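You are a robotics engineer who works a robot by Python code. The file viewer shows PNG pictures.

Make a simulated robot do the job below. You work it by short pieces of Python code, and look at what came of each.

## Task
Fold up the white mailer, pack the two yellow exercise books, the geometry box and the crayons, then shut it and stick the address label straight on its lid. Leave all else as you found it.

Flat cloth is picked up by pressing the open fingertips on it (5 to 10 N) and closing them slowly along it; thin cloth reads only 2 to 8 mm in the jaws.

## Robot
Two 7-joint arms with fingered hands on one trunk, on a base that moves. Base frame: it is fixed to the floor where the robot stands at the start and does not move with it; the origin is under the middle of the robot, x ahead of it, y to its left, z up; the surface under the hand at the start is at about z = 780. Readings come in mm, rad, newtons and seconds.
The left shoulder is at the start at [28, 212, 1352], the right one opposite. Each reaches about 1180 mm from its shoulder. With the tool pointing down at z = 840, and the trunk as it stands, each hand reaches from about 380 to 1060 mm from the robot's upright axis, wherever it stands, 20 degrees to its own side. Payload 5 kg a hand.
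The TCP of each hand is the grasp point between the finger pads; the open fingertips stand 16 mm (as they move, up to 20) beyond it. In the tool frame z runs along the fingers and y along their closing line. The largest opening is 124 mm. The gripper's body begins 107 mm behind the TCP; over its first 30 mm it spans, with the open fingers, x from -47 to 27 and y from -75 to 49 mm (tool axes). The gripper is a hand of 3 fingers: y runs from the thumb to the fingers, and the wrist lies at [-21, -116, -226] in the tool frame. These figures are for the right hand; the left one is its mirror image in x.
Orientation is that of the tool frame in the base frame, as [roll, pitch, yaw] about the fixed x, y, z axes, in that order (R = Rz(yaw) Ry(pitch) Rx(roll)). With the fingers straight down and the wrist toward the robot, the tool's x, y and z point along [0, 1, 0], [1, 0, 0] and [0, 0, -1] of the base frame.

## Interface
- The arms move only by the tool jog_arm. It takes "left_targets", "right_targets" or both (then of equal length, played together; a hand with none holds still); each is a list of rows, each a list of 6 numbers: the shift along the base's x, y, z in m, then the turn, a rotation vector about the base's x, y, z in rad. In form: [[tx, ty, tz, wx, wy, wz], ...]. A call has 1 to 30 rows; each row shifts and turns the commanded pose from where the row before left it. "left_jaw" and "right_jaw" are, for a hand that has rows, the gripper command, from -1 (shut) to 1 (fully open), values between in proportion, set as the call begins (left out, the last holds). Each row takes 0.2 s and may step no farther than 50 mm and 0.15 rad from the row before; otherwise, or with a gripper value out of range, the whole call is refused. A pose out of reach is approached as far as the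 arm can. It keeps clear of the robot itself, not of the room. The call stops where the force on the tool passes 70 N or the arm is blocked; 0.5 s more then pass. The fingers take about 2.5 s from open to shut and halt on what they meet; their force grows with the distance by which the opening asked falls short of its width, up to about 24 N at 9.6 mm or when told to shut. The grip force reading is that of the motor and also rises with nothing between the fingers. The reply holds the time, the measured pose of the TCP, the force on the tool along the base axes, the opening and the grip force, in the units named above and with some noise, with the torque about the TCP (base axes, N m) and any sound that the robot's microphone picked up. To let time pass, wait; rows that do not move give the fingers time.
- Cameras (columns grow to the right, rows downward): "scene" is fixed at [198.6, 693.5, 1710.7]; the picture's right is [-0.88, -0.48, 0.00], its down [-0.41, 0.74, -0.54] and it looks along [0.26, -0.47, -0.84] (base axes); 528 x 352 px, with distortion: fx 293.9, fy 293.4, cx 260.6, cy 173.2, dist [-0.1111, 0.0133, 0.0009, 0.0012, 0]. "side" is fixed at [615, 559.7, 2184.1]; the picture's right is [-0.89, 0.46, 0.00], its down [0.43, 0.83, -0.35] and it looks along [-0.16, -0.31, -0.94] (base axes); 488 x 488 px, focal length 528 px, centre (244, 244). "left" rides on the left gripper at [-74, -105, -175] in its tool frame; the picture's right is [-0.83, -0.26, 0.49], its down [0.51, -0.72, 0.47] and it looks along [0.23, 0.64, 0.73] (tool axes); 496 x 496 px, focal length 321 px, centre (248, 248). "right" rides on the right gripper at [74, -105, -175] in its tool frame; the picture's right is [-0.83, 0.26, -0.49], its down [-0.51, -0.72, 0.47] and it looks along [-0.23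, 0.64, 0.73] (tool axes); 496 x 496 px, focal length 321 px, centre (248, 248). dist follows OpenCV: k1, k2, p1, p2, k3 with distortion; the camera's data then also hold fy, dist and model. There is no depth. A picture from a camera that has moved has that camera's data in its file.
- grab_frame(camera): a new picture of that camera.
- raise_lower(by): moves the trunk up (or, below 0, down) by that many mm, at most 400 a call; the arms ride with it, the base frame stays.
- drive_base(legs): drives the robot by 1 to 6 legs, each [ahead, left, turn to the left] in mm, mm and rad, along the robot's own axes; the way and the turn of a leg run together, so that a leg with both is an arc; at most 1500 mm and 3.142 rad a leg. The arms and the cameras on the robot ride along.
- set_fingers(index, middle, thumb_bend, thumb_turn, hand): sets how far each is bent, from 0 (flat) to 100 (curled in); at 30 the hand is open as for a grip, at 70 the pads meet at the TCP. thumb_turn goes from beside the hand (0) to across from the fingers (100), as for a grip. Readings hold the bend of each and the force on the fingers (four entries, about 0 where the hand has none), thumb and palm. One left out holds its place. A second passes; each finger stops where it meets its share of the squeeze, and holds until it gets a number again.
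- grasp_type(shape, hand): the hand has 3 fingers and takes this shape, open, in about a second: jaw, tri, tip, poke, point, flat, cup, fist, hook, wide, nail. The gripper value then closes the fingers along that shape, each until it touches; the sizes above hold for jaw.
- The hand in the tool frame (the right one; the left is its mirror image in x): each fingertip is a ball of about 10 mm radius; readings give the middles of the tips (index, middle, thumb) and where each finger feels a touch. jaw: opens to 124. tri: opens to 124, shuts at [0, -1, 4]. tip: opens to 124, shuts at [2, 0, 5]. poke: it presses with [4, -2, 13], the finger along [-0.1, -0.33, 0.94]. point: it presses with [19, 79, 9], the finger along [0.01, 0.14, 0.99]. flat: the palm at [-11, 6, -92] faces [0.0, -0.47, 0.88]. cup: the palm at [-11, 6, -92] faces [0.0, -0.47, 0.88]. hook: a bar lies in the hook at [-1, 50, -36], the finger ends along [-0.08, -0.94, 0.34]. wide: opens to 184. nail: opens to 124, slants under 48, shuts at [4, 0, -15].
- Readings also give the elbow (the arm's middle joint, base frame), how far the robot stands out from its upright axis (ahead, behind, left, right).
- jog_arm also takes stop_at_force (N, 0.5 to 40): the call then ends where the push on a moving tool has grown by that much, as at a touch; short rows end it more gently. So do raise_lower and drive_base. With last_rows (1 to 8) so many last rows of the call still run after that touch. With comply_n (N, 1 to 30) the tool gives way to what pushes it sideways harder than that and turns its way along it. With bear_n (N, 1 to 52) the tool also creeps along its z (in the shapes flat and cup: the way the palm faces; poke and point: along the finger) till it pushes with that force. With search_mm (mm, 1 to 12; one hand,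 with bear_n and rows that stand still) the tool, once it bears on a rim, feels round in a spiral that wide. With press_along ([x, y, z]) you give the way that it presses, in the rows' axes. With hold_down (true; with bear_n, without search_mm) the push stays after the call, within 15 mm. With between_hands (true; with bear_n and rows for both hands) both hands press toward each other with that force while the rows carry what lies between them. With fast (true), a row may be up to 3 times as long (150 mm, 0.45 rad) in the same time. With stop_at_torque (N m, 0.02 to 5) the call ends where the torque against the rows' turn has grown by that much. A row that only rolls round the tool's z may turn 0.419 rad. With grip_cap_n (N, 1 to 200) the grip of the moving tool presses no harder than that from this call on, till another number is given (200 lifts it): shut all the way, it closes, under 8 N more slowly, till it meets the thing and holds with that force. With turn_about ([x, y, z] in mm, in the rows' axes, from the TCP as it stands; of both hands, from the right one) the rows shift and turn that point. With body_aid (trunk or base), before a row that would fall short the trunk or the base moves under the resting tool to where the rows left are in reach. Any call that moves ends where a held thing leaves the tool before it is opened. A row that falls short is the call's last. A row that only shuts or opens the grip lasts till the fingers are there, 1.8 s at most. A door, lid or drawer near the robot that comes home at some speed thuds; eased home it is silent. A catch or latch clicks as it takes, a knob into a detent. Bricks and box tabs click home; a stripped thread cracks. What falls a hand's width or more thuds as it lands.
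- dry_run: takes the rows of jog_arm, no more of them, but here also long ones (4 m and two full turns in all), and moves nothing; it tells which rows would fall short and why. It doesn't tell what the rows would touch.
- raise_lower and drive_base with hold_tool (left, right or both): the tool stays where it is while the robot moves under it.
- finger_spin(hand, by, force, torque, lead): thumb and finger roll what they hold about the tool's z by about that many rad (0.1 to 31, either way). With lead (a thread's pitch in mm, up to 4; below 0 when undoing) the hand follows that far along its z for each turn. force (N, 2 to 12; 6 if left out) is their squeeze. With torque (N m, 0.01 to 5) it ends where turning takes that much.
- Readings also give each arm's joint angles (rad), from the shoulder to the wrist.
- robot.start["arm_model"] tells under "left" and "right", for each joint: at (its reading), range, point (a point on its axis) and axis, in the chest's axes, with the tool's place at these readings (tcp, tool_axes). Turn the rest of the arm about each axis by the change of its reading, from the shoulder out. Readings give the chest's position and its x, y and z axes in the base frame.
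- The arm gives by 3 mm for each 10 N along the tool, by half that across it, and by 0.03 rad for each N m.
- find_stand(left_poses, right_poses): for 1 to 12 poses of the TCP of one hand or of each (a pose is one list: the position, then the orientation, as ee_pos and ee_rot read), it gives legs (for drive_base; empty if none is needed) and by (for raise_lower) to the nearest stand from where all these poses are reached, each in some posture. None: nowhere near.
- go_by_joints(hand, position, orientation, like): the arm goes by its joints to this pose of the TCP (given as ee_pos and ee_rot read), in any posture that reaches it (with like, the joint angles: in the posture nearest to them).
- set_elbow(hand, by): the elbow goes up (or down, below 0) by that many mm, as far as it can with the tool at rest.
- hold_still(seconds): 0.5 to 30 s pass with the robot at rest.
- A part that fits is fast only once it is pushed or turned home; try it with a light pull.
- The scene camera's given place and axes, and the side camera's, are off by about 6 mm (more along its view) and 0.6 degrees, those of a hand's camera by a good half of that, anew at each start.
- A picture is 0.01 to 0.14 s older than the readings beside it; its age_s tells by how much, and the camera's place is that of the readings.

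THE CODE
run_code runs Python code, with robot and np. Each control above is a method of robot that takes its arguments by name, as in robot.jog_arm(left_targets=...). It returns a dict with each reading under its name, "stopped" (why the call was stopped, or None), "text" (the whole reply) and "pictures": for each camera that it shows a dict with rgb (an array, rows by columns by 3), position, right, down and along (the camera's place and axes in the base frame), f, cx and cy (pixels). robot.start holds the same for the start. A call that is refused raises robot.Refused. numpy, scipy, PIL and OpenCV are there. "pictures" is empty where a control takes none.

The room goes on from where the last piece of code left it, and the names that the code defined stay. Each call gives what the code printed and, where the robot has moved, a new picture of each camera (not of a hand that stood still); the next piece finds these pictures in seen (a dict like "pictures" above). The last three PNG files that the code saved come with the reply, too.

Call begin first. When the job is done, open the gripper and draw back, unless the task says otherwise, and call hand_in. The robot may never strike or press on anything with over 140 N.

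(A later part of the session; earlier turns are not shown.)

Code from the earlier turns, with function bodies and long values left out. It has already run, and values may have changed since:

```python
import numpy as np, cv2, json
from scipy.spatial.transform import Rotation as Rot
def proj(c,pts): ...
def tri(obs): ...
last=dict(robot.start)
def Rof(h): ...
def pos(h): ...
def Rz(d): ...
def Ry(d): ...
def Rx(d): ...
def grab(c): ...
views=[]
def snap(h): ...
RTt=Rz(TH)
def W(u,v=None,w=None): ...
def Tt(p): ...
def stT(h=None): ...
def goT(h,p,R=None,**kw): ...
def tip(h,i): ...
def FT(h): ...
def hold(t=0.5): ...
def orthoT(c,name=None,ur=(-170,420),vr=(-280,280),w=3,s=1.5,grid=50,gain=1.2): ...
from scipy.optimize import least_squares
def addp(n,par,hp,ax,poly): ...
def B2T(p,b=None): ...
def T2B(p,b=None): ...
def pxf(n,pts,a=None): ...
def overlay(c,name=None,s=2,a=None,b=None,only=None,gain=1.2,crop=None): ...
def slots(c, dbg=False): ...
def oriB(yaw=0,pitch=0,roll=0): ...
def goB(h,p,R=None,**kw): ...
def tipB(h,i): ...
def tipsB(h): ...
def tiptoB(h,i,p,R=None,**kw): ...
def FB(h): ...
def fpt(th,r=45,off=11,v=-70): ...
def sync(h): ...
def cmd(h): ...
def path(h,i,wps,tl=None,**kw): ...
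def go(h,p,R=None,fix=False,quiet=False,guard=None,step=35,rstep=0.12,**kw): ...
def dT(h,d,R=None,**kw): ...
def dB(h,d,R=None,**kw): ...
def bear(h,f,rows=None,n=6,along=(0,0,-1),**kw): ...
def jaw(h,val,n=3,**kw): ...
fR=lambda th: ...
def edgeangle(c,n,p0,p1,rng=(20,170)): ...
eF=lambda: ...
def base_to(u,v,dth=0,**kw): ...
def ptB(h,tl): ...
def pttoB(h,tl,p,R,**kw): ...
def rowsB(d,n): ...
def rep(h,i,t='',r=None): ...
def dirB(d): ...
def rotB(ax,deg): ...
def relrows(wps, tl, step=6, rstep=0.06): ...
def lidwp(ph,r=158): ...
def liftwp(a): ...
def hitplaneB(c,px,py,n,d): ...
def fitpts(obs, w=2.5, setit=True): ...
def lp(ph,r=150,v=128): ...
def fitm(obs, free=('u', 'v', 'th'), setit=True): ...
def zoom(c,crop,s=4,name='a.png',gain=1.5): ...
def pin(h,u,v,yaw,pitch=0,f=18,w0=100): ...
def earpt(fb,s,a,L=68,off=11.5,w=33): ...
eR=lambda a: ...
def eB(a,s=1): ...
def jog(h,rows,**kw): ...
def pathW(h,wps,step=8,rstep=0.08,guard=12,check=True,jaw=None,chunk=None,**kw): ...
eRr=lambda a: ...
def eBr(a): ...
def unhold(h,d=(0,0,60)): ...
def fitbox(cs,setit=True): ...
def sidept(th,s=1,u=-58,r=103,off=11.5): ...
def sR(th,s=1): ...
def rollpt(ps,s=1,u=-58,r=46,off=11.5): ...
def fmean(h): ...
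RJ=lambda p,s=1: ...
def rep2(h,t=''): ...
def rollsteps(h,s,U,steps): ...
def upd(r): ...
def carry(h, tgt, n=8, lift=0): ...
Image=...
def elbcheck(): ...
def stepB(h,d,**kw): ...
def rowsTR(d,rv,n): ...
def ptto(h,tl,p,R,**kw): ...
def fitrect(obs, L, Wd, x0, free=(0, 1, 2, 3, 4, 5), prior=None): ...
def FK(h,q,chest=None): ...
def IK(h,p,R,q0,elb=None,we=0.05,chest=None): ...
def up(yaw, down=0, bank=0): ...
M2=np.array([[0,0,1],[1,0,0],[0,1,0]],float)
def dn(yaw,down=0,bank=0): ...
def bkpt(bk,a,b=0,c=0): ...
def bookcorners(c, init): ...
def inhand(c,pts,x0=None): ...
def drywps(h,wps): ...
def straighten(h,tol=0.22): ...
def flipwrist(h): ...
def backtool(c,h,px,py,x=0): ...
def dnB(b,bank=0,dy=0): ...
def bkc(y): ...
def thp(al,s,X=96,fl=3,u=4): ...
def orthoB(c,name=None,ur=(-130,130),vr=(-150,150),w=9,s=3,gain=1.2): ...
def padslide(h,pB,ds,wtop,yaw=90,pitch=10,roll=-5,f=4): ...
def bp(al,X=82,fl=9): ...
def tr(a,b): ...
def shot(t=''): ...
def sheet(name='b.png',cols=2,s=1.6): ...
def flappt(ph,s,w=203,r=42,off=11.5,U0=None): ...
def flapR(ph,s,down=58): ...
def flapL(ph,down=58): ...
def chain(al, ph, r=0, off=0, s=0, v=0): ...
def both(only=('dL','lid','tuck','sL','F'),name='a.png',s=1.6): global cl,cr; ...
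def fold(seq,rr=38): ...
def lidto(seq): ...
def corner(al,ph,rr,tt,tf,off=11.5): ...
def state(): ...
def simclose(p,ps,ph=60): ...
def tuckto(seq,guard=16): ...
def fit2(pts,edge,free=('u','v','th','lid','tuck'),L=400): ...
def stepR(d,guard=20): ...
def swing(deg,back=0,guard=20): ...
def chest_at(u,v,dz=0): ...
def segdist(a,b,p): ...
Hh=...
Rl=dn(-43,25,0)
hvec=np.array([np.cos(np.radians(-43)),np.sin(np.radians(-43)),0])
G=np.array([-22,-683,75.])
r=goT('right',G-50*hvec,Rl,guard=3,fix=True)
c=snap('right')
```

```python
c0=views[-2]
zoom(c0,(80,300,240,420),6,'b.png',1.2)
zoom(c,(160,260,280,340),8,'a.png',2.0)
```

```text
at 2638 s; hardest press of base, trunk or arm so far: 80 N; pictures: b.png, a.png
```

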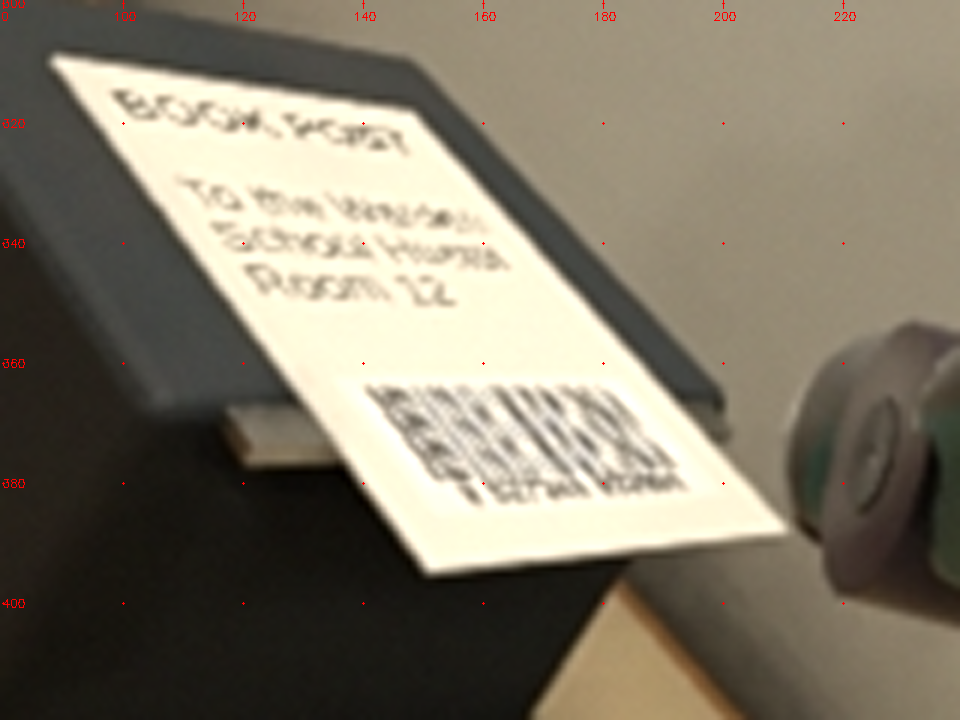

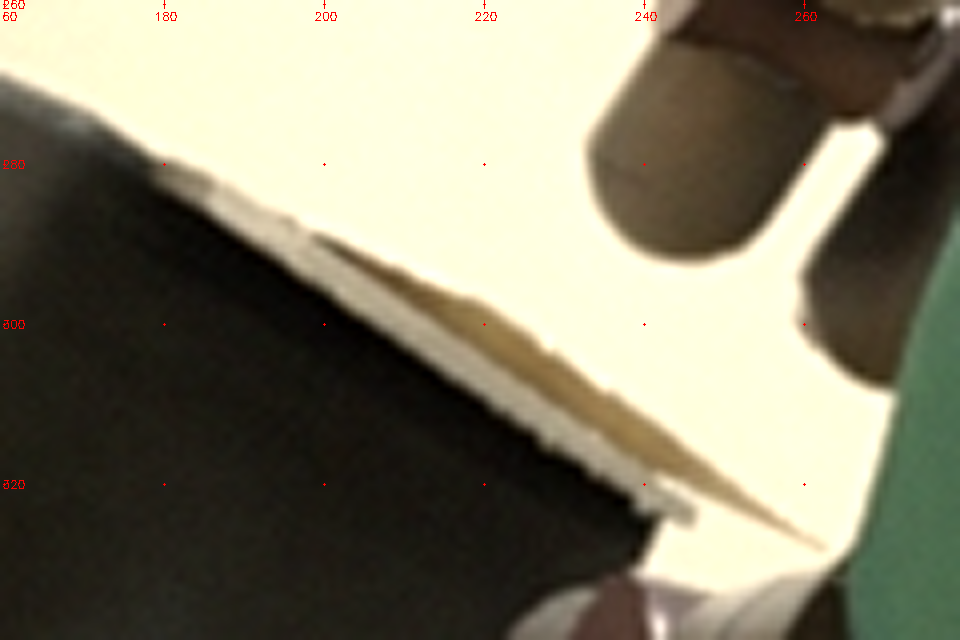

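```python
for nm,a,b in [('NL',(150.2,395.5),(219.5,297)),('NR',(211.5,388.5),(263.5,328.5)),('barL',(120.5,375.5),(186,282.5)),('barR',(201.5,371),(246,323.5))]:
    p,e=tri([(c0,)+a,(c,)+b]); print(nm,Tt(p).round(1),np.round(e,1))
```

```text
NL [ -35.9 -640.5   75.9] [0.1 0.1]
NR [ -40.  -717.2   75.8] [0.2 0.2]
barL [ -11.7 -630.5   74.5] [0.9 0.9]
barR [ -15.2 -730.9   74.3] [0.7 0.7]
at 2638 s; hardest press of base, trunk or arm so far: 80 N; pictures: none, as the robot has not moved
```

```python
G=np.array([-25,-680,78.3])
r=goT('right',G-20*hvec,Rl,guard=3,step=10); assert not r['stopped']
r=goT('right',G,Rl,guard=2.5,step=5,fix=True); assert not r['stopped']
c=snap('right'); zoom(c,(140,230,320,410),5,'a.png',1.6)
print([tip('right',i).round(1) for i in range(3)],last['right_finger forces'])
```

```text
right T [ -40.2 -666.6   79.3] z [ 0.66 -0.62 -0.42] y [ 0.31 -0.29  0.91] F [-0.5  0.6  0.5] w 29.7 ff [0.0, 0.0, 0.0, 0.0, 0.1, 0.0] elb [-425. -110.   99.] q [ 0.2   0.18  1.13  1.43 -0.94  0.43  1.1 ] stop None
right T [ -24.9 -680.4   79.1] z [ 0.66 -0.62 -0.42] y [ 0.31 -0.29  0.91] F [-0.1  0.5 -0.1] w 29.7 ff [0.0, 0.0, 0.0, 0.1, 0.1, 0.0] elb [-413. -126.  106.] q [ 0.23  0.21  1.13  1.39 -0.94  0.43  1.08] stop None
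[array([  -7.5, -683.5,   99.6]), array([ -24. , -701.7,   98.9]), array([ -30.3, -675.8,   53.8])] [0.0, 0.0, 0.0, 0.1, 0.1, 0.0]
at 2642 s; hardest press of base, trunk or arm so far: 80 N; pictures: scene, right, side, a.png
```

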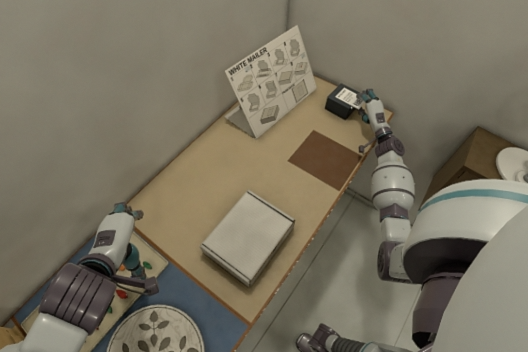

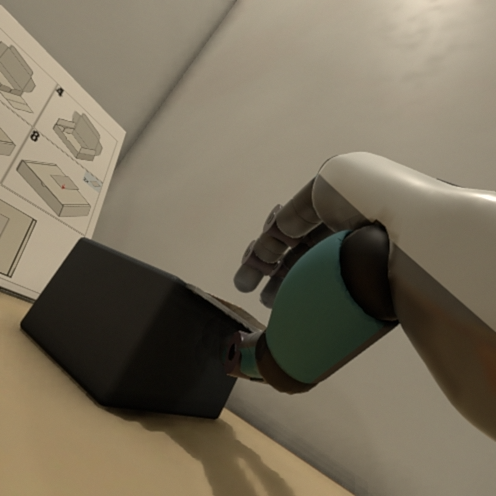

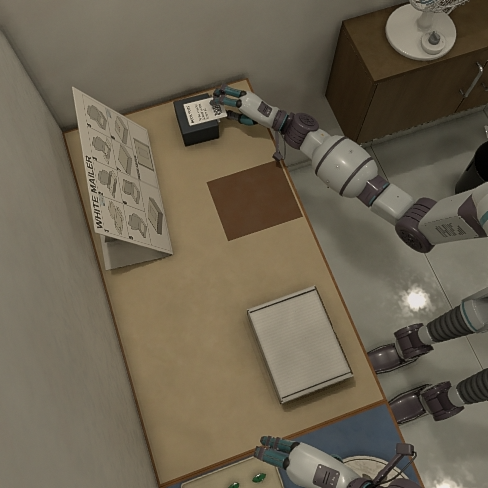

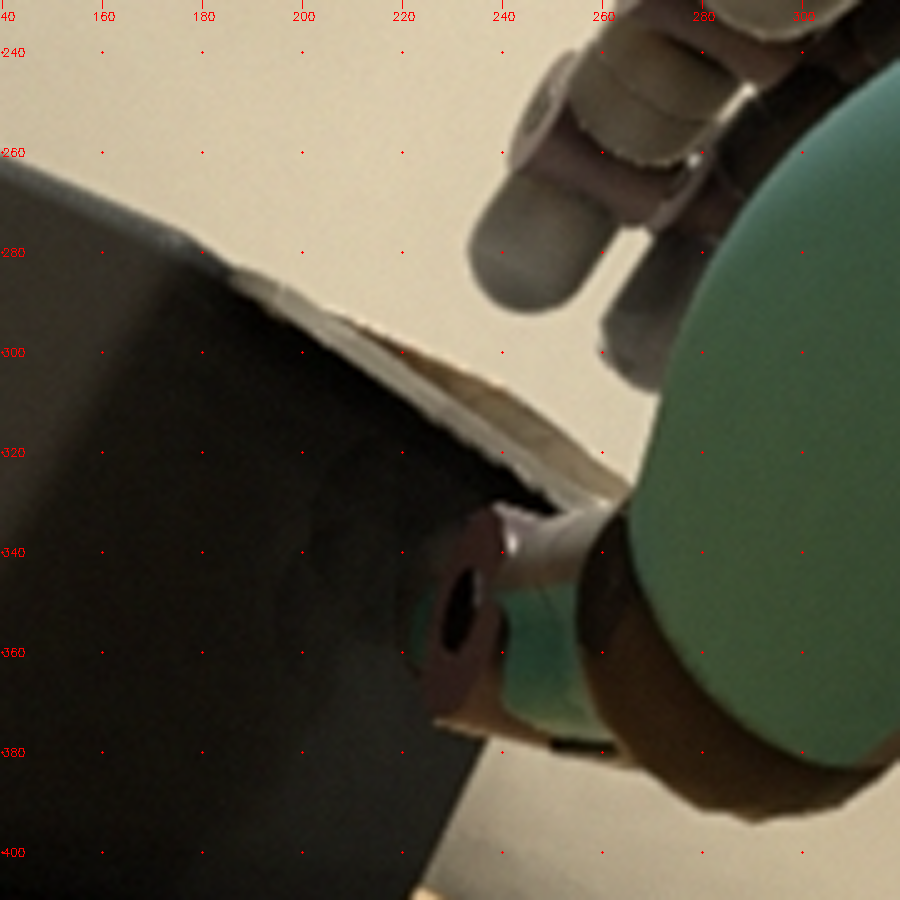

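```python
r=jaw('right',-1,n=14,grip_cap_n=7); hold(0.5); print(r['text'][:600])
print([tip('right',i).round(1) for i in range(3)],last['right_finger forces'],last['right_grip_width'],FT('right').round(1),last['right_touch'])
c=snap('right'); zoom(c,(60,200,320,460),4,'a.png',1.5)
cs_=grab('scene'); zoom(cs_,(300,70,420,150),8,'b.png',1.3)
```

```text
time: 2645.6
left_ee_pos: [545.0, 640.5, 1080.3]
left_ee_rot: [2.969, -0.002, 0.738]
left_contact_force: [0.0, 0.4, -0.2]
left_mean force: [0.05, -0.08, 0.01]
left_ft_torque: [0.01, 0.04, -0.01]
left_grip_width: 123.7
left_grasp_force: 0.1
left_shape: jaw
left_bend: [30.0, 30.0, 30.0, 97.0]
left_finger forces: [0.1, 0.0, 0.0, 0.1, 0.1, 0.0]
left_fingertips: [[-7.1, 70.7, 4.2], [16.0, 70.9, 5.3], [-0.2, -71.9, 1.9]]
left_joint angles: [1.609, 0.981, -1.485, 2.262, 0.906, -0.906, 0.737]
left_elbow: [346.8, 1193.1, 1286.0]
right_ee_pos: [265.9, -299.5, 859.5]
right_ee_rot: [2.004, 0.0, 0.698]
rig
[array([ -14.2, -679.7,   85. ]), array([ -31.1, -696.3,   85.3]), array([ -27.3, -679.1,   67. ])] [5.3, 1.3, 0.0, 0.0, 5.5, 0.0] 1.8 [-0.1  0.6  1.7] [[8.4, 0.7, 7.6], [-15.2, 0.1, 8.0], [-0.1, -6.1, -7.4]]
at 2646 s; hardest press of base, trunk or arm so far: 80 N; pictures: scene, right, side, a.png, b.png
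```

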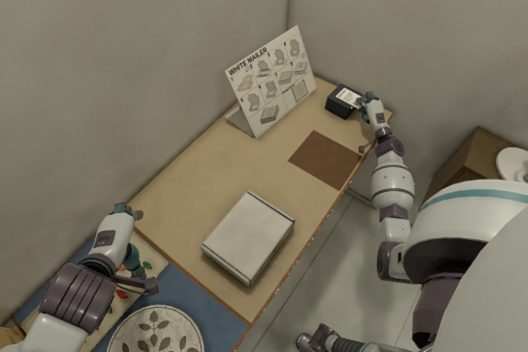

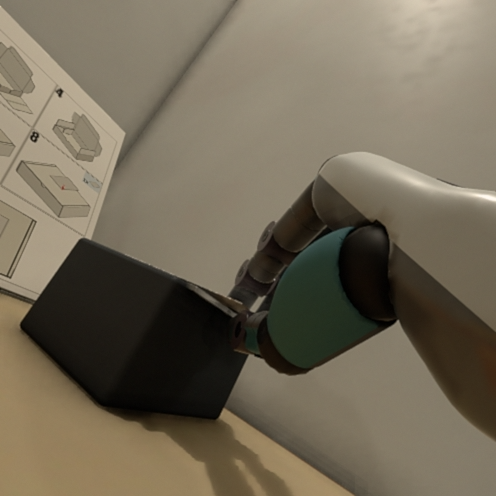

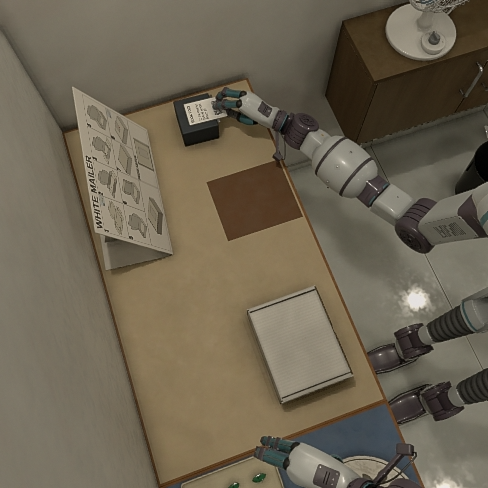

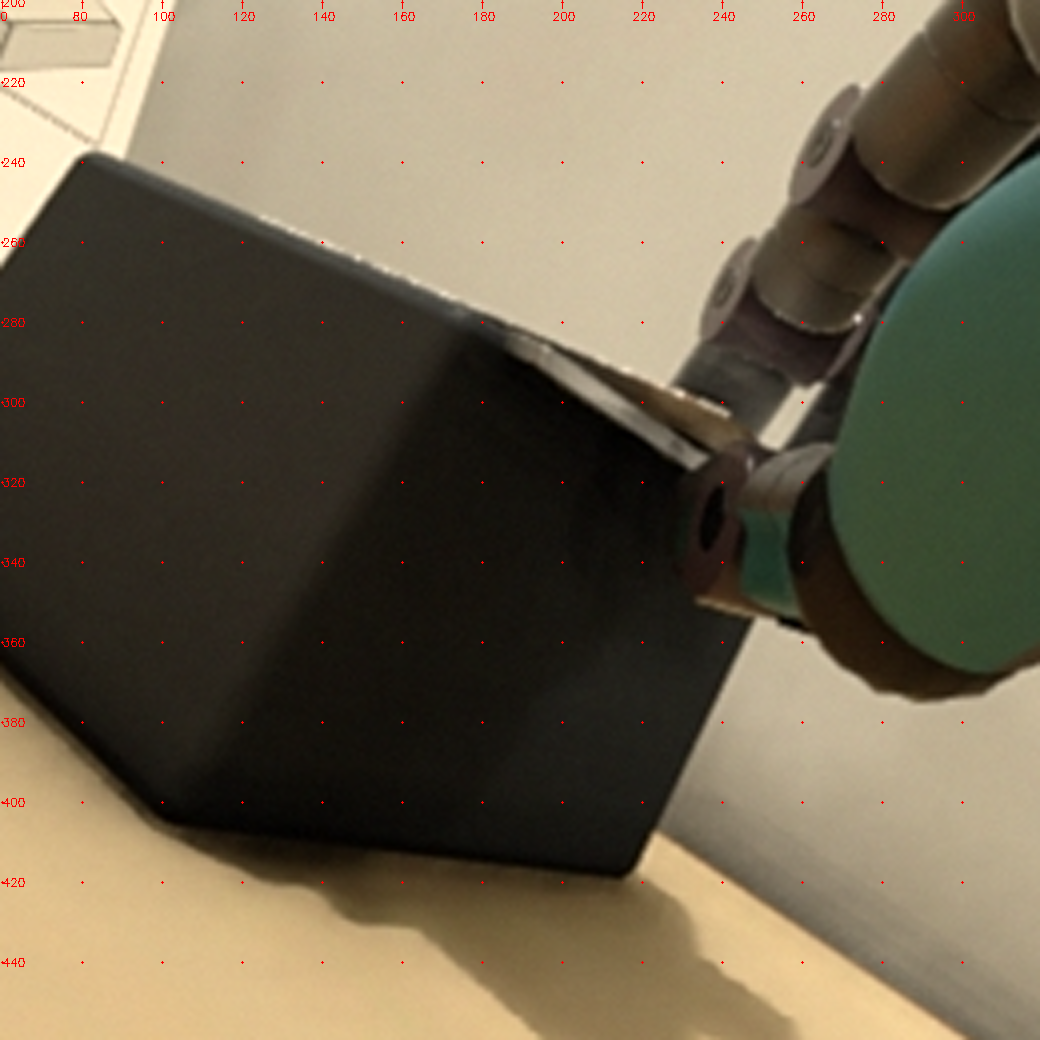

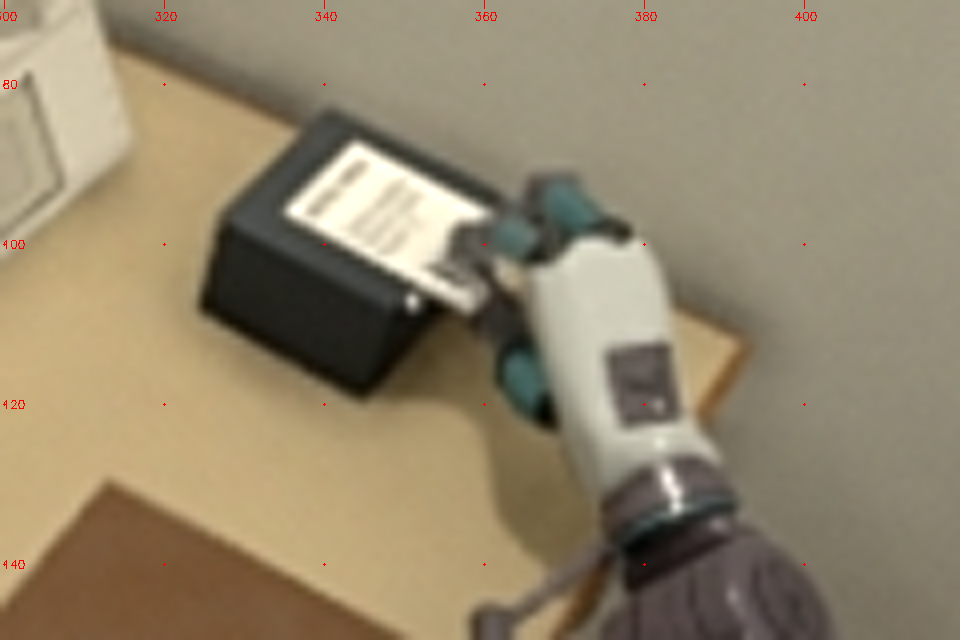

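```python
for k in range(2):
    r=dT('right',[-1,0,6],guard=4,step=3,quiet=True); print(last['right_finger forces'],last['right_grip_width'],FT('right').round(1),last['right_touch'],r['stopped'])
    if r['stopped']: break
c=snap('right'); zoom(c,(60,200,320,460),4,'a.png',1.5)
cs_=grab('scene'); zoom(cs_,(300,70,420,150),8,'b.png',1.3)
```

```text
[4.1, 0.9, 0.0, 0.1, 4.6, 0.0] 1.8 [-0.1 -0.4  0.8] [[7.6, 0.5, 6.7], [-14.7, -0.1, 6.7], [0.3, -6.1, -4.4]] None
[3.5, 1.1, 0.0, 0.0, 4.3, 0.1] 1.6 [ 0.2  0.2 -0.1] [[7.8, -0.2, 7.3], [-16.0, -0.8, 7.0], [-0.3, -3.1, 0.6]] None
at 2649 s; hardest press of base, trunk or arm so far: 80 N; pictures: scene, right, side, a.png, b.png
```

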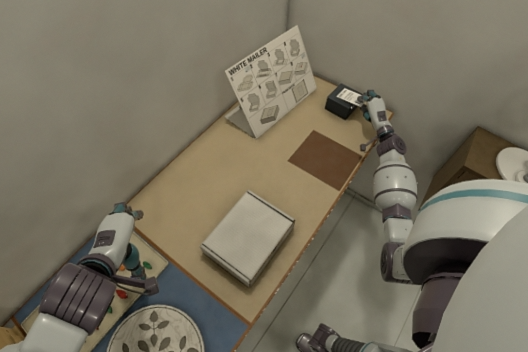

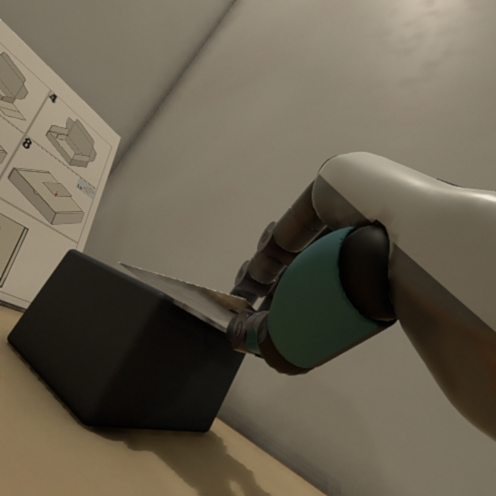

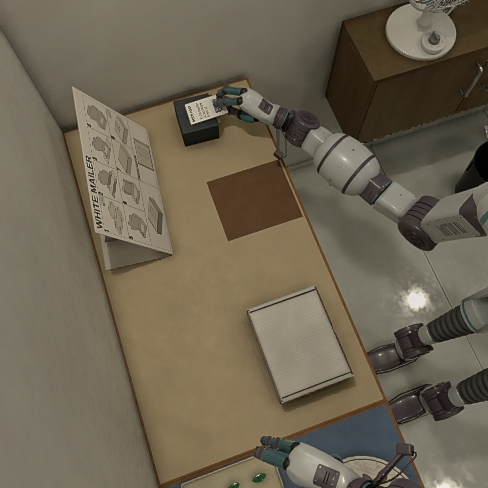

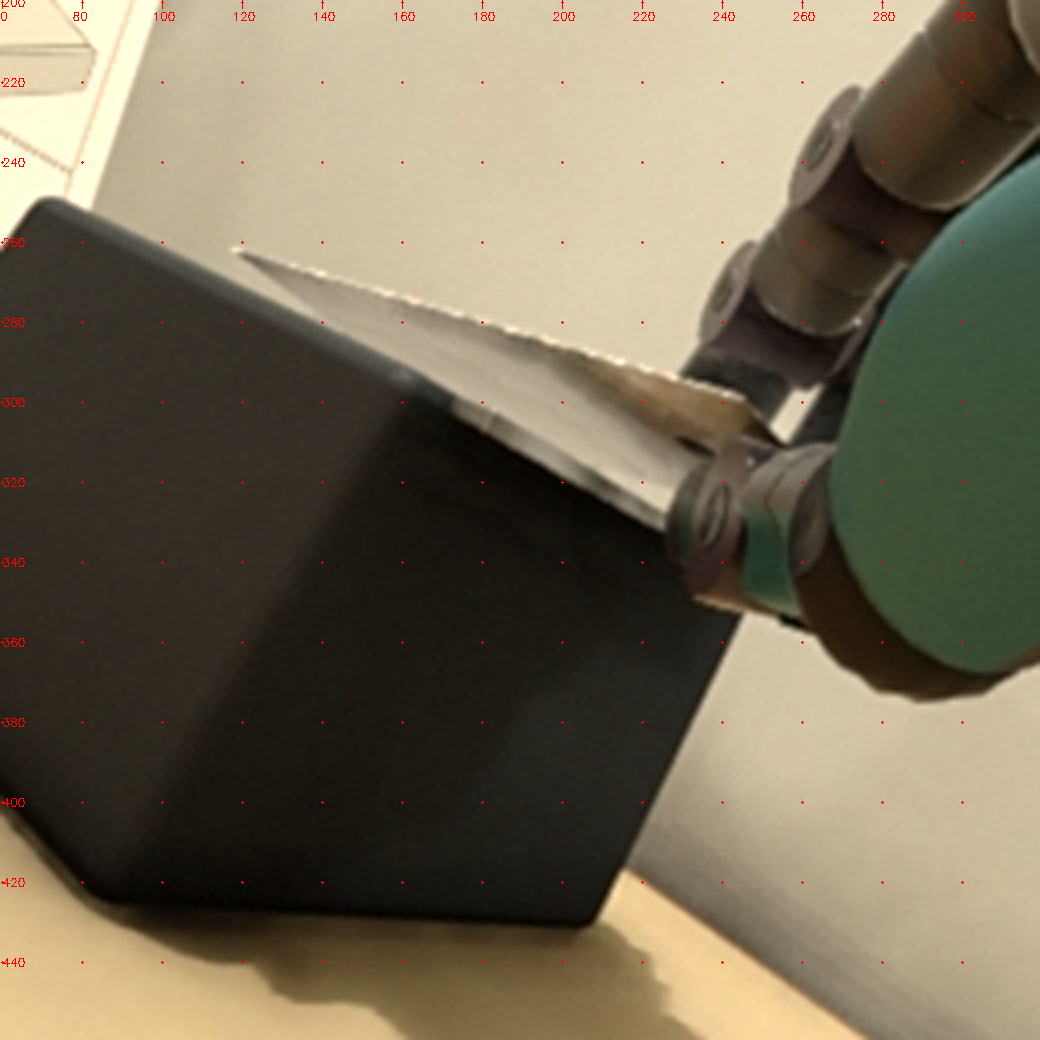

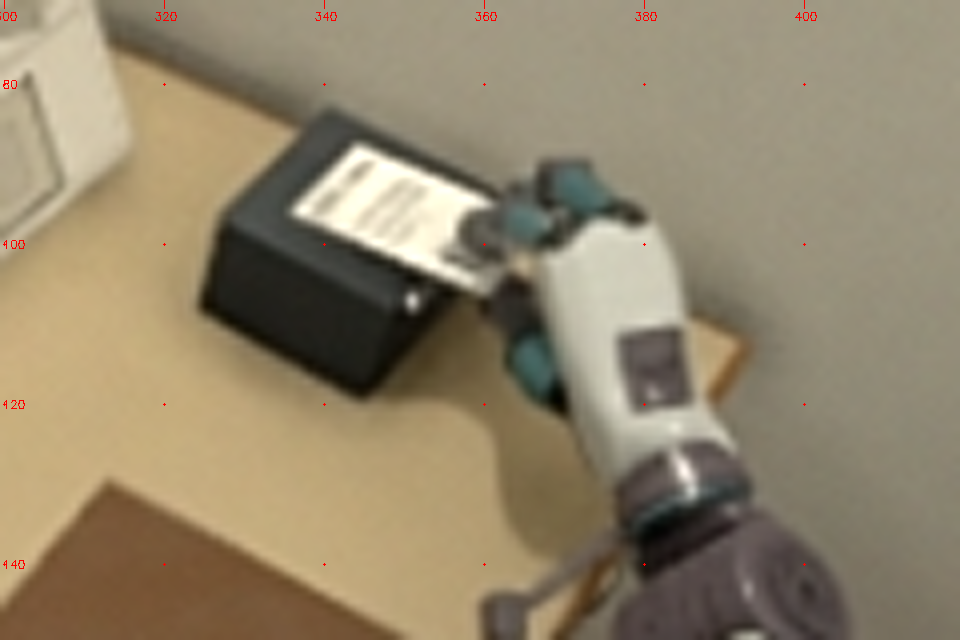

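```python
for k in range(3):
    r=dT('right',[-1,0,12],guard=4,step=4,quiet=True); print(last['right_finger forces'],last['right_grip_width'],FT('right').round(1),last['right_touch'],r['stopped'])
    if r['stopped']: break
c=snap('right'); zoom(c,(60,200,320,460),4,'a.png',1.5)
cs_=grab('scene'); zoom(cs_,(300,70,420,150),8,'b.png',1.3)
```

```text
[3.1, 1.1, 0.0, 0.0, 4.0, 0.0] 1.5 [-0.4  0.9 -0.2] [[7.9, -1.1, 6.5], [-15.9, -1.2, 5.8], [0.6, -1.9, 1.6]] None
[2.8, 1.1, 0.0, 0.0, 3.9, 0.0] 1.5 [0.4 0.3 0.8] [[7.8, -0.3, 4.6], [-15.6, -0.8, 5.3], [0.4, -1.8, 1.5]] None
[2.7, 1.2, 0.0, 0.1, 3.9, 0.0] 1.2 [0.1 0.2 0.1] [[7.3, -2.3, 4.9], [-16.5, 0.1, 3.2], [0.1, -2.9, 3.0]] None
at 2655 s; hardest press of base, trunk or arm so far: 80 N; pictures: scene, right, side, a.png, b.png
```

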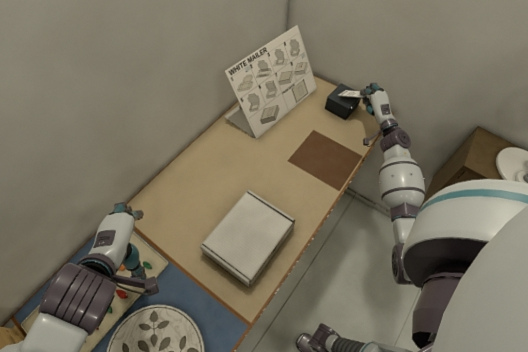

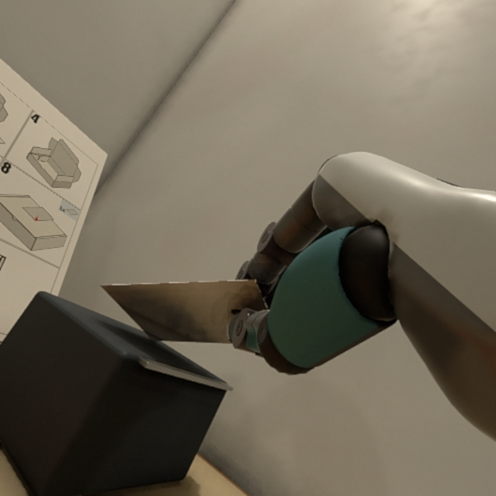

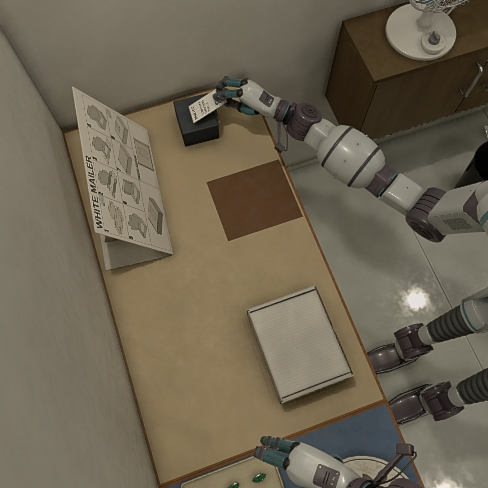

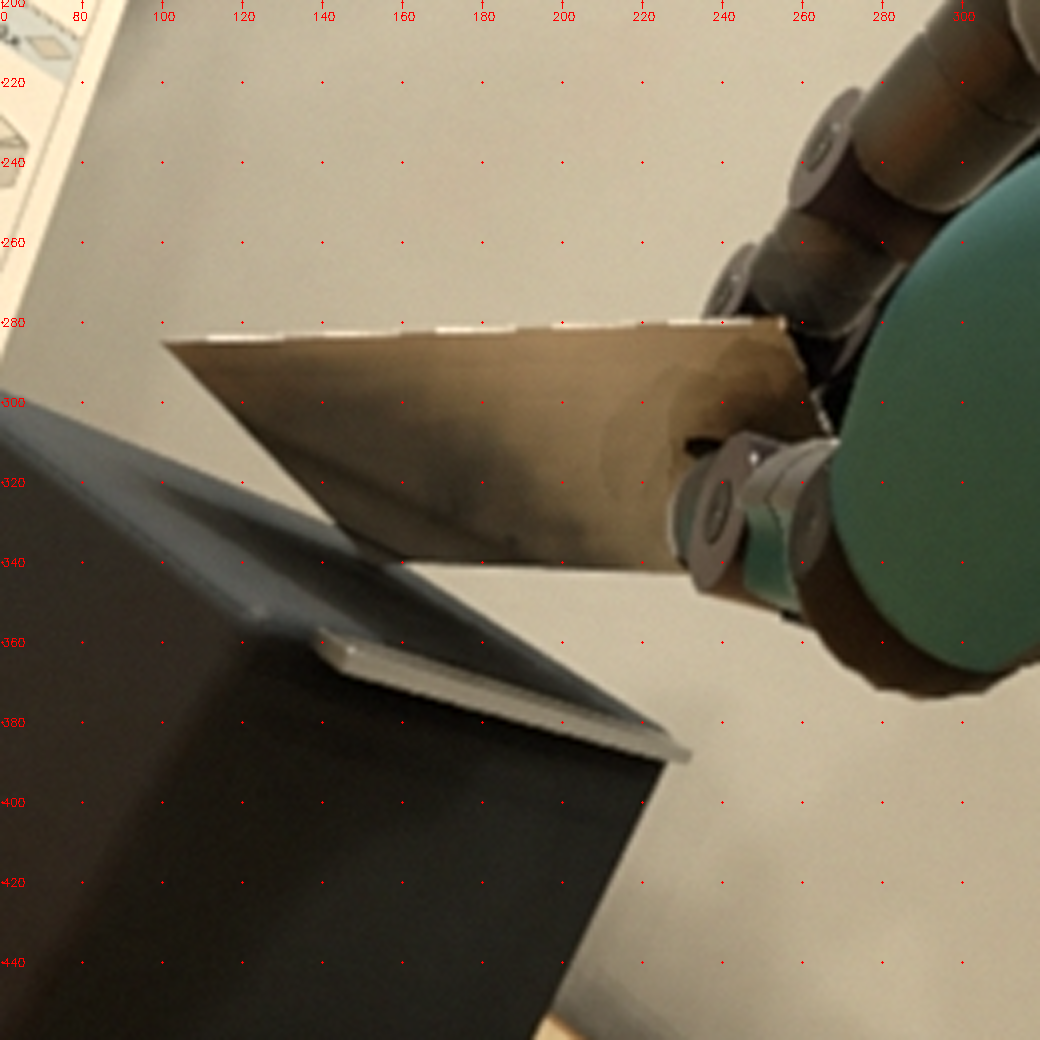

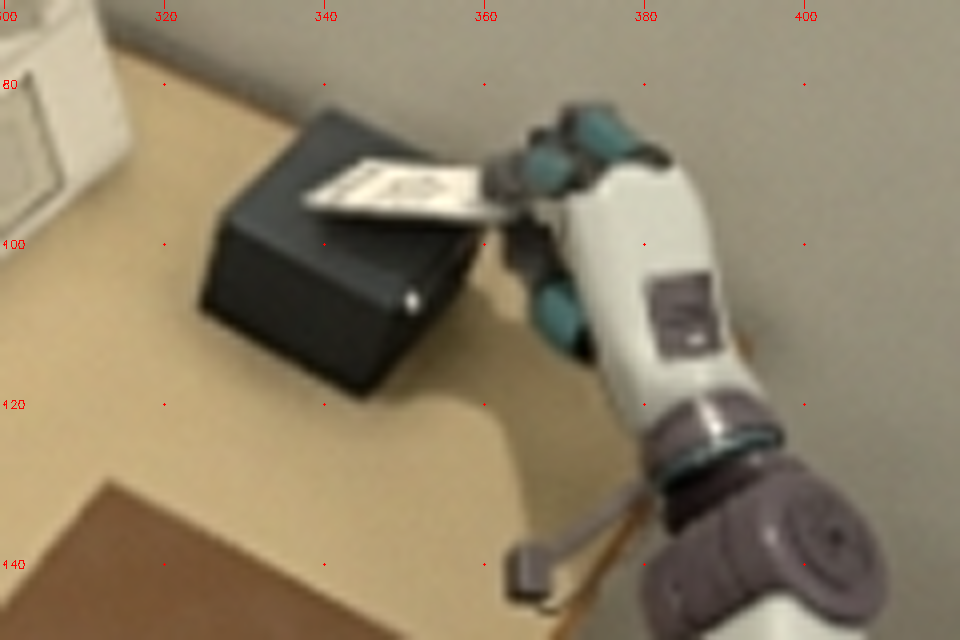

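```python
for k in range(3):
    r=dT('right',[-1,0,12],guard=4,step=4,quiet=True); print(last['right_finger forces'],last['right_grip_width'],FT('right').round(1),last['right_touch'],r['stopped'])
    if r['stopped']: break
c=snap('right'); hold(3); c2=snap('right')
Image.fromarray(np.vstack([zoom(c,(80,250,320,400),4,None,1.5),zoom(c2,(80,250,320,400),4,None,1.5)])).save('a.png')
```

```text
[2.6, 1.2, 0.0, 0.0, 3.8, 0.0] 1.2 [-0.2  0.9 -0.2] [[8.1, -2.1, 3.4], [-16.2, -0.5, 4.1], [0.3, -1.6, 3.5]] None
[2.6, 1.2, 0.1, 0.0, 3.8, 0.0] 1.2 [ 0.4 -0.7 -0.5] [[7.7, -1.9, 4.0], [-16.0, -0.9, 3.6], [0.3, -2.2, 2.8]] None
[2.6, 1.1, 0.1, 0.1, 3.8, 0.0] 1.2 [0.2 0.8 0.1] [[8.2, -2.0, 4.4], [-15.9, -0.5, 3.9], [0.0, -1.6, 2.4]] None
at 2664 s; hardest press of base, trunk or arm so far: 80 N; pictures: scene, right, side, a.png
```

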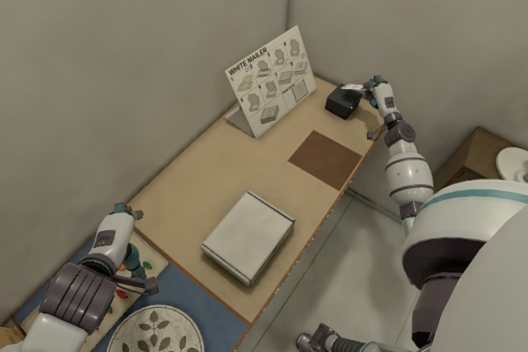

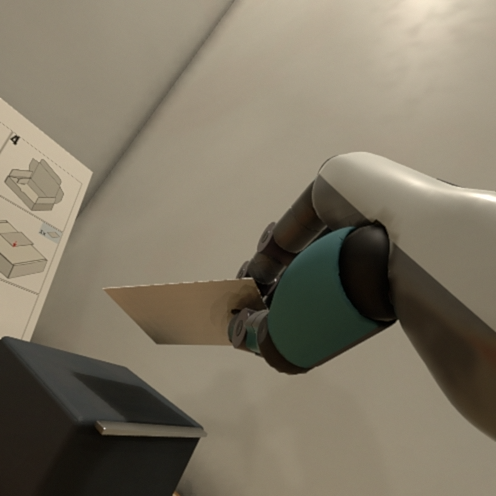

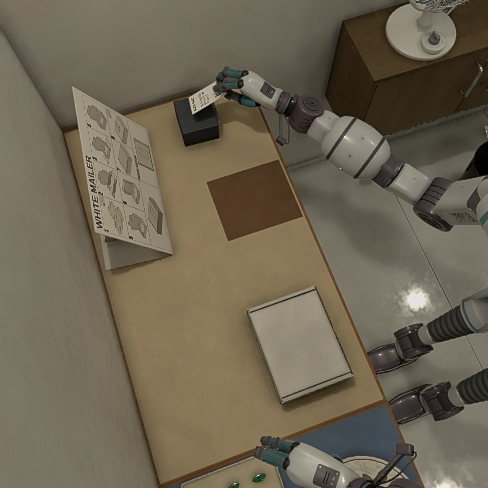

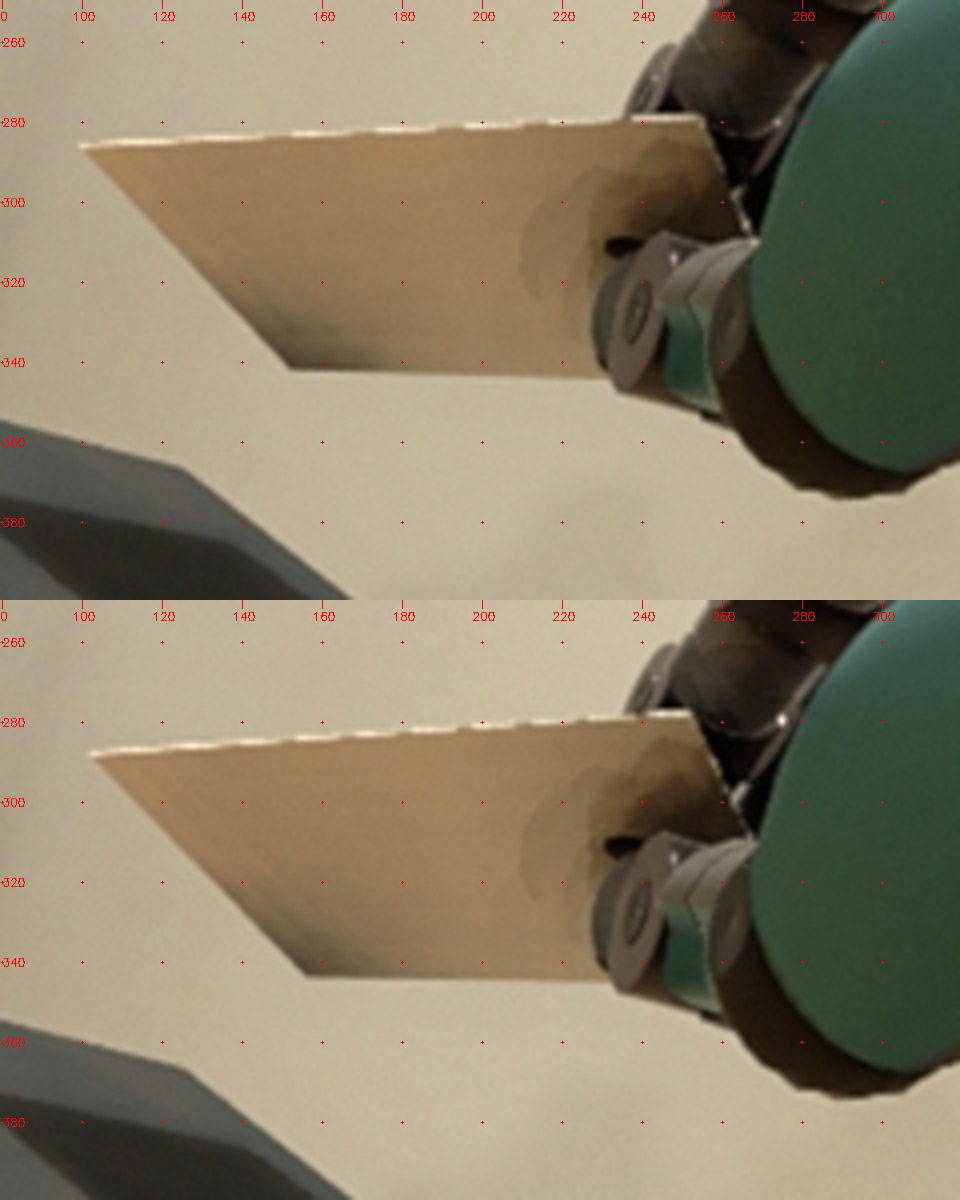

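```python
LL,LW=117.,77.
LC=dict(FL=[LL/2,LW/2,0],FR=[LL/2,-LW/2,0],NL=[-LL/2,LW/2,0],NR=[-LL/2,-LW/2,0])
def fitlab(pts,edges=(),x0=None,pin=True):
    # label pose in the tool frame of the right hand; pictures carry the right hand's pose as rp,rR
    def wp(x,c,q): return c['rp']+c['rR']@(x[:3]+Rot.from_rotvec(x[3:]).as_matrix()@np.array(q,float))
    def f(x):
        o=[]
        for c,n,px,py in pts: o+=list(proj(c,wp(x,c,LC[n]))-np.array([px,py]))
        for c,n1,n2,px,py in edges:
            A,B_=proj(c,wp(x,c,LC[n1])),proj(c,wp(x,c,LC[n2])); d=(B_-A)/np.linalg.norm(B_-A); o.append(d[0]*(py-A[1])-d[1]*(px-A[0]))
        if pin: o.append(0.7*(np.array([0,-1.3,3.5])-x[:3])@Rot.from_rotvec(x[3:]).as_matrix()[:,2])
        return np.array(o)
    s=least_squares(f,x0); x=s.x; Q=Rot.from_rotvec(x[3:]).as_matrix()
    print('res',s.fun.round(1),'centre',x[:3].round(1),'axis',Q[:,0].round(3),'normal',Q[:,2].round(3),'pinch in label',(Q.T@(np.array([0,-1.3,3.5])-x[:3])).round(1))
    RT_=RTt.T@Rof('right')@Q; print('label T ypr',Rot.from_matrix(RT_).as_euler('ZYX',degrees=True).round(1),'centre T',Tt(pos('right')+Rof('right')@x[:3]).round(1))
    return x
def snapL(cam):
    c=dict(grab(cam)); c['rp']=pos('right'); c['rR']=Rof('right'); return c
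c2['rp']=c2['tcp']; c2['rR']=c2['R']; c['rp']=c['tcp']; c['rR']=c['R']
a_=np.radians(40); Q0=np.array([[np.sin(a_),0,np.cos(a_)],[np.cos(a_),0,-np.sin(a_)],[0,1,0]]).T; print(np.linalg.det(Q0))
x0=np.r_[Q0[:,0]*47+[0,0,3],Rot.from_matrix(Q0).as_rotvec()]
xa=fitlab([(c,'FL',99.5,286),(c,'FR',151.5,341.7),(c,'NL',254.5,278.5)],[(c,'FR','NR',231,344),(c,'NL','NR',267,308)],x0)
xl=fitlab([(c2,'FL',102,288),(c2,'FR',155.5,343.3),(c2,'NL',252.5,277.7)],[(c2,'FR','NR',231,345),(c2,'NL','NR',267.5,309)],x0)
```

```text
0.9999999999999998
res [-0.7 -0.4  0.6  0.1 -0.1  0.3 -0.5  0.3 -1. ] centre [27.4 -3.2 37.3] axis [ 0.657 -0.074  0.75 ] normal [0.035 0.997 0.068] pinch in label [-43.5   1.6  -1.4]
label T ypr [ 2.4 22.6 18.5] centre T [  11.3 -683.6  143.8]
res [-0.6 -0.5  0.5  0.2 -0.1  0.3 -0.3  0.2 -0.8] centre [26.2 -3.1 37.7] axis [ 0.629 -0.066  0.774] normal [0.023 0.998 0.066] pinch in label [-43.1   1.2  -1.1]
label T ypr [ 0.1 22.8 18. ] centre T [  10.8 -684.8  143.8]
at 2664 s; hardest press of base, trunk or arm so far: 80 N; pictures: none, as the robot has not moved
```

```python
def labR(yaw,pitch,roll=0,x=None):
    Q=Rot.from_rotvec((xl if x is None else x)[3:]).as_matrix()
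    return RTt@Rz(yaw)@Ry(pitch)@Rx(roll)@Q.T
R1=labR(0,22)
print(Rot.from_matrix(RTt.T@R1@M2.T).as_euler('ZYX',degrees=True).round(1))
r=pathW('right',[(W(-25,-650,200),R1)],step=12,rstep=0.07,guard=None,chunk=200,jaw=-1,grip_cap_n=11); hold(0.5); stT('right'); print(last['right_touch'])
c=snapL('right'); hold(3); c2=snapL('right')
Image.fromarray(np.vstack([zoom(c,(80,250,320,400),4,None,1.5),zoom(c2,(80,250,320,400),4,None,1.5)])).save('a.png')
```

```text
[-40.3  13.2 -12.7]
right T [ -23.9 -651.8  198.7] z [ 0.74 -0.63 -0.22] y [0.3  0.02 0.95] F [-0.4  0.1 -1.1] w 0.3 ff [5.7, 2.7, 0.1, 0.1, 8.4, 0.1] elb [-430. -131.  109.] q [ 0.2   0.23  1.14  1.56 -0.93  0.58  1.01] stop None
[[8.5, -2.4, 4.5], [-15.8, -0.5, 2.8], [1.6, -2.3, 3.0]]
at 2669 s; hardest press of base, trunk or arm so far: 80 N; pictures: scene, right, side, a.png
```

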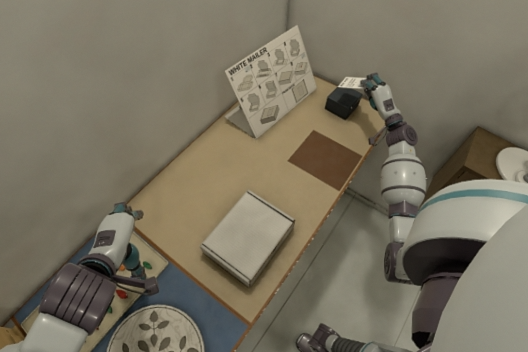

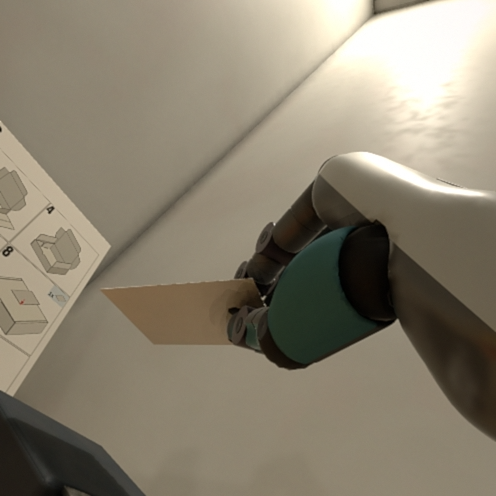

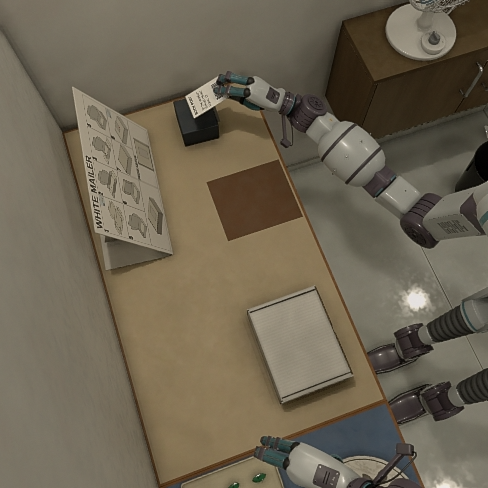

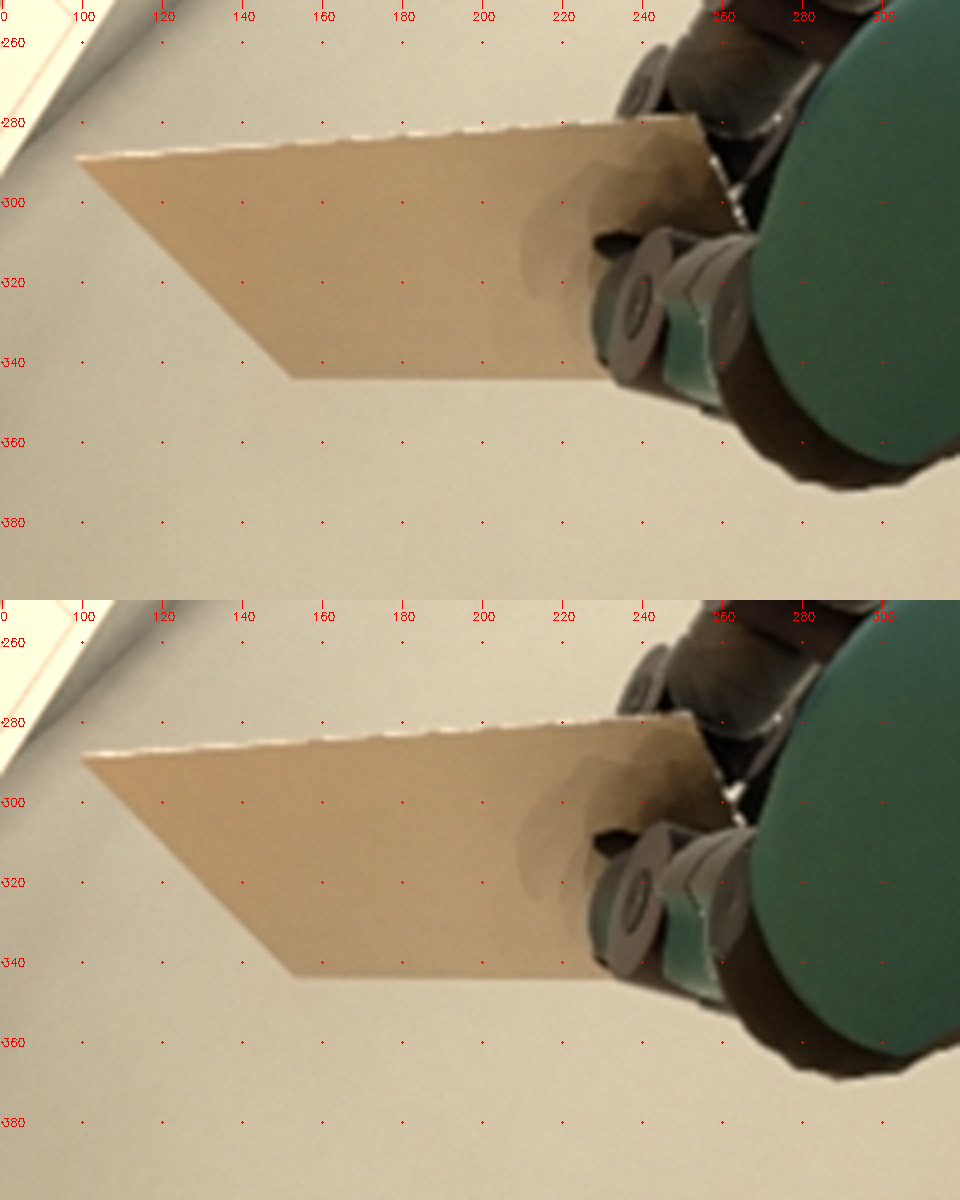

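```python
r=pathW('right',[(W(-30,-400,210),R1)],step=20,guard=None,chunk=90); assert not r['stopped']; hold(0.5); stT('right')
r=base_to(-660,340,hold_tool='right'); print(r['stopped']); stT('right'); stT('left'); elbcheck()
c=snapL('right'); zoom(c,(80,250,320,400),4,'a.png',1.5)
```

```text
right hand would fall short: row 1, 2, 3 (row 1: the arm would meet the robot's body; short by 19.0 mm and 0.0 rad; another posture of the arm reaches the last pose; with body_aid the robot looks for a place from which the rows are in reach)
right fingertips at the last pose, as now bent (base frame): [[310.0, -21.0, 993.0], [293.0, -37.0, 1000.0], [298.0, -25.0, 980.0]]
Traceback (most recent call last):
  File "code238", line 2, in <module>
    r=pathW('right',[(W(-30,-400,210),R1)],step=20,guard=None,chunk=90); assert not r['stopped']; hold(0.5); stT('right')
  File "code67", line 26, in pathW
    if 'every row is in reach' not in t: print(t); raise RuntimeError('reach')
                                                   ^^^^^^^^^^^^^^^^^^^^^^^^^^^
RuntimeError: reach
at 2672 s; hardest press of base, trunk or arm so far: 80 N; pictures: scene, right, side
```

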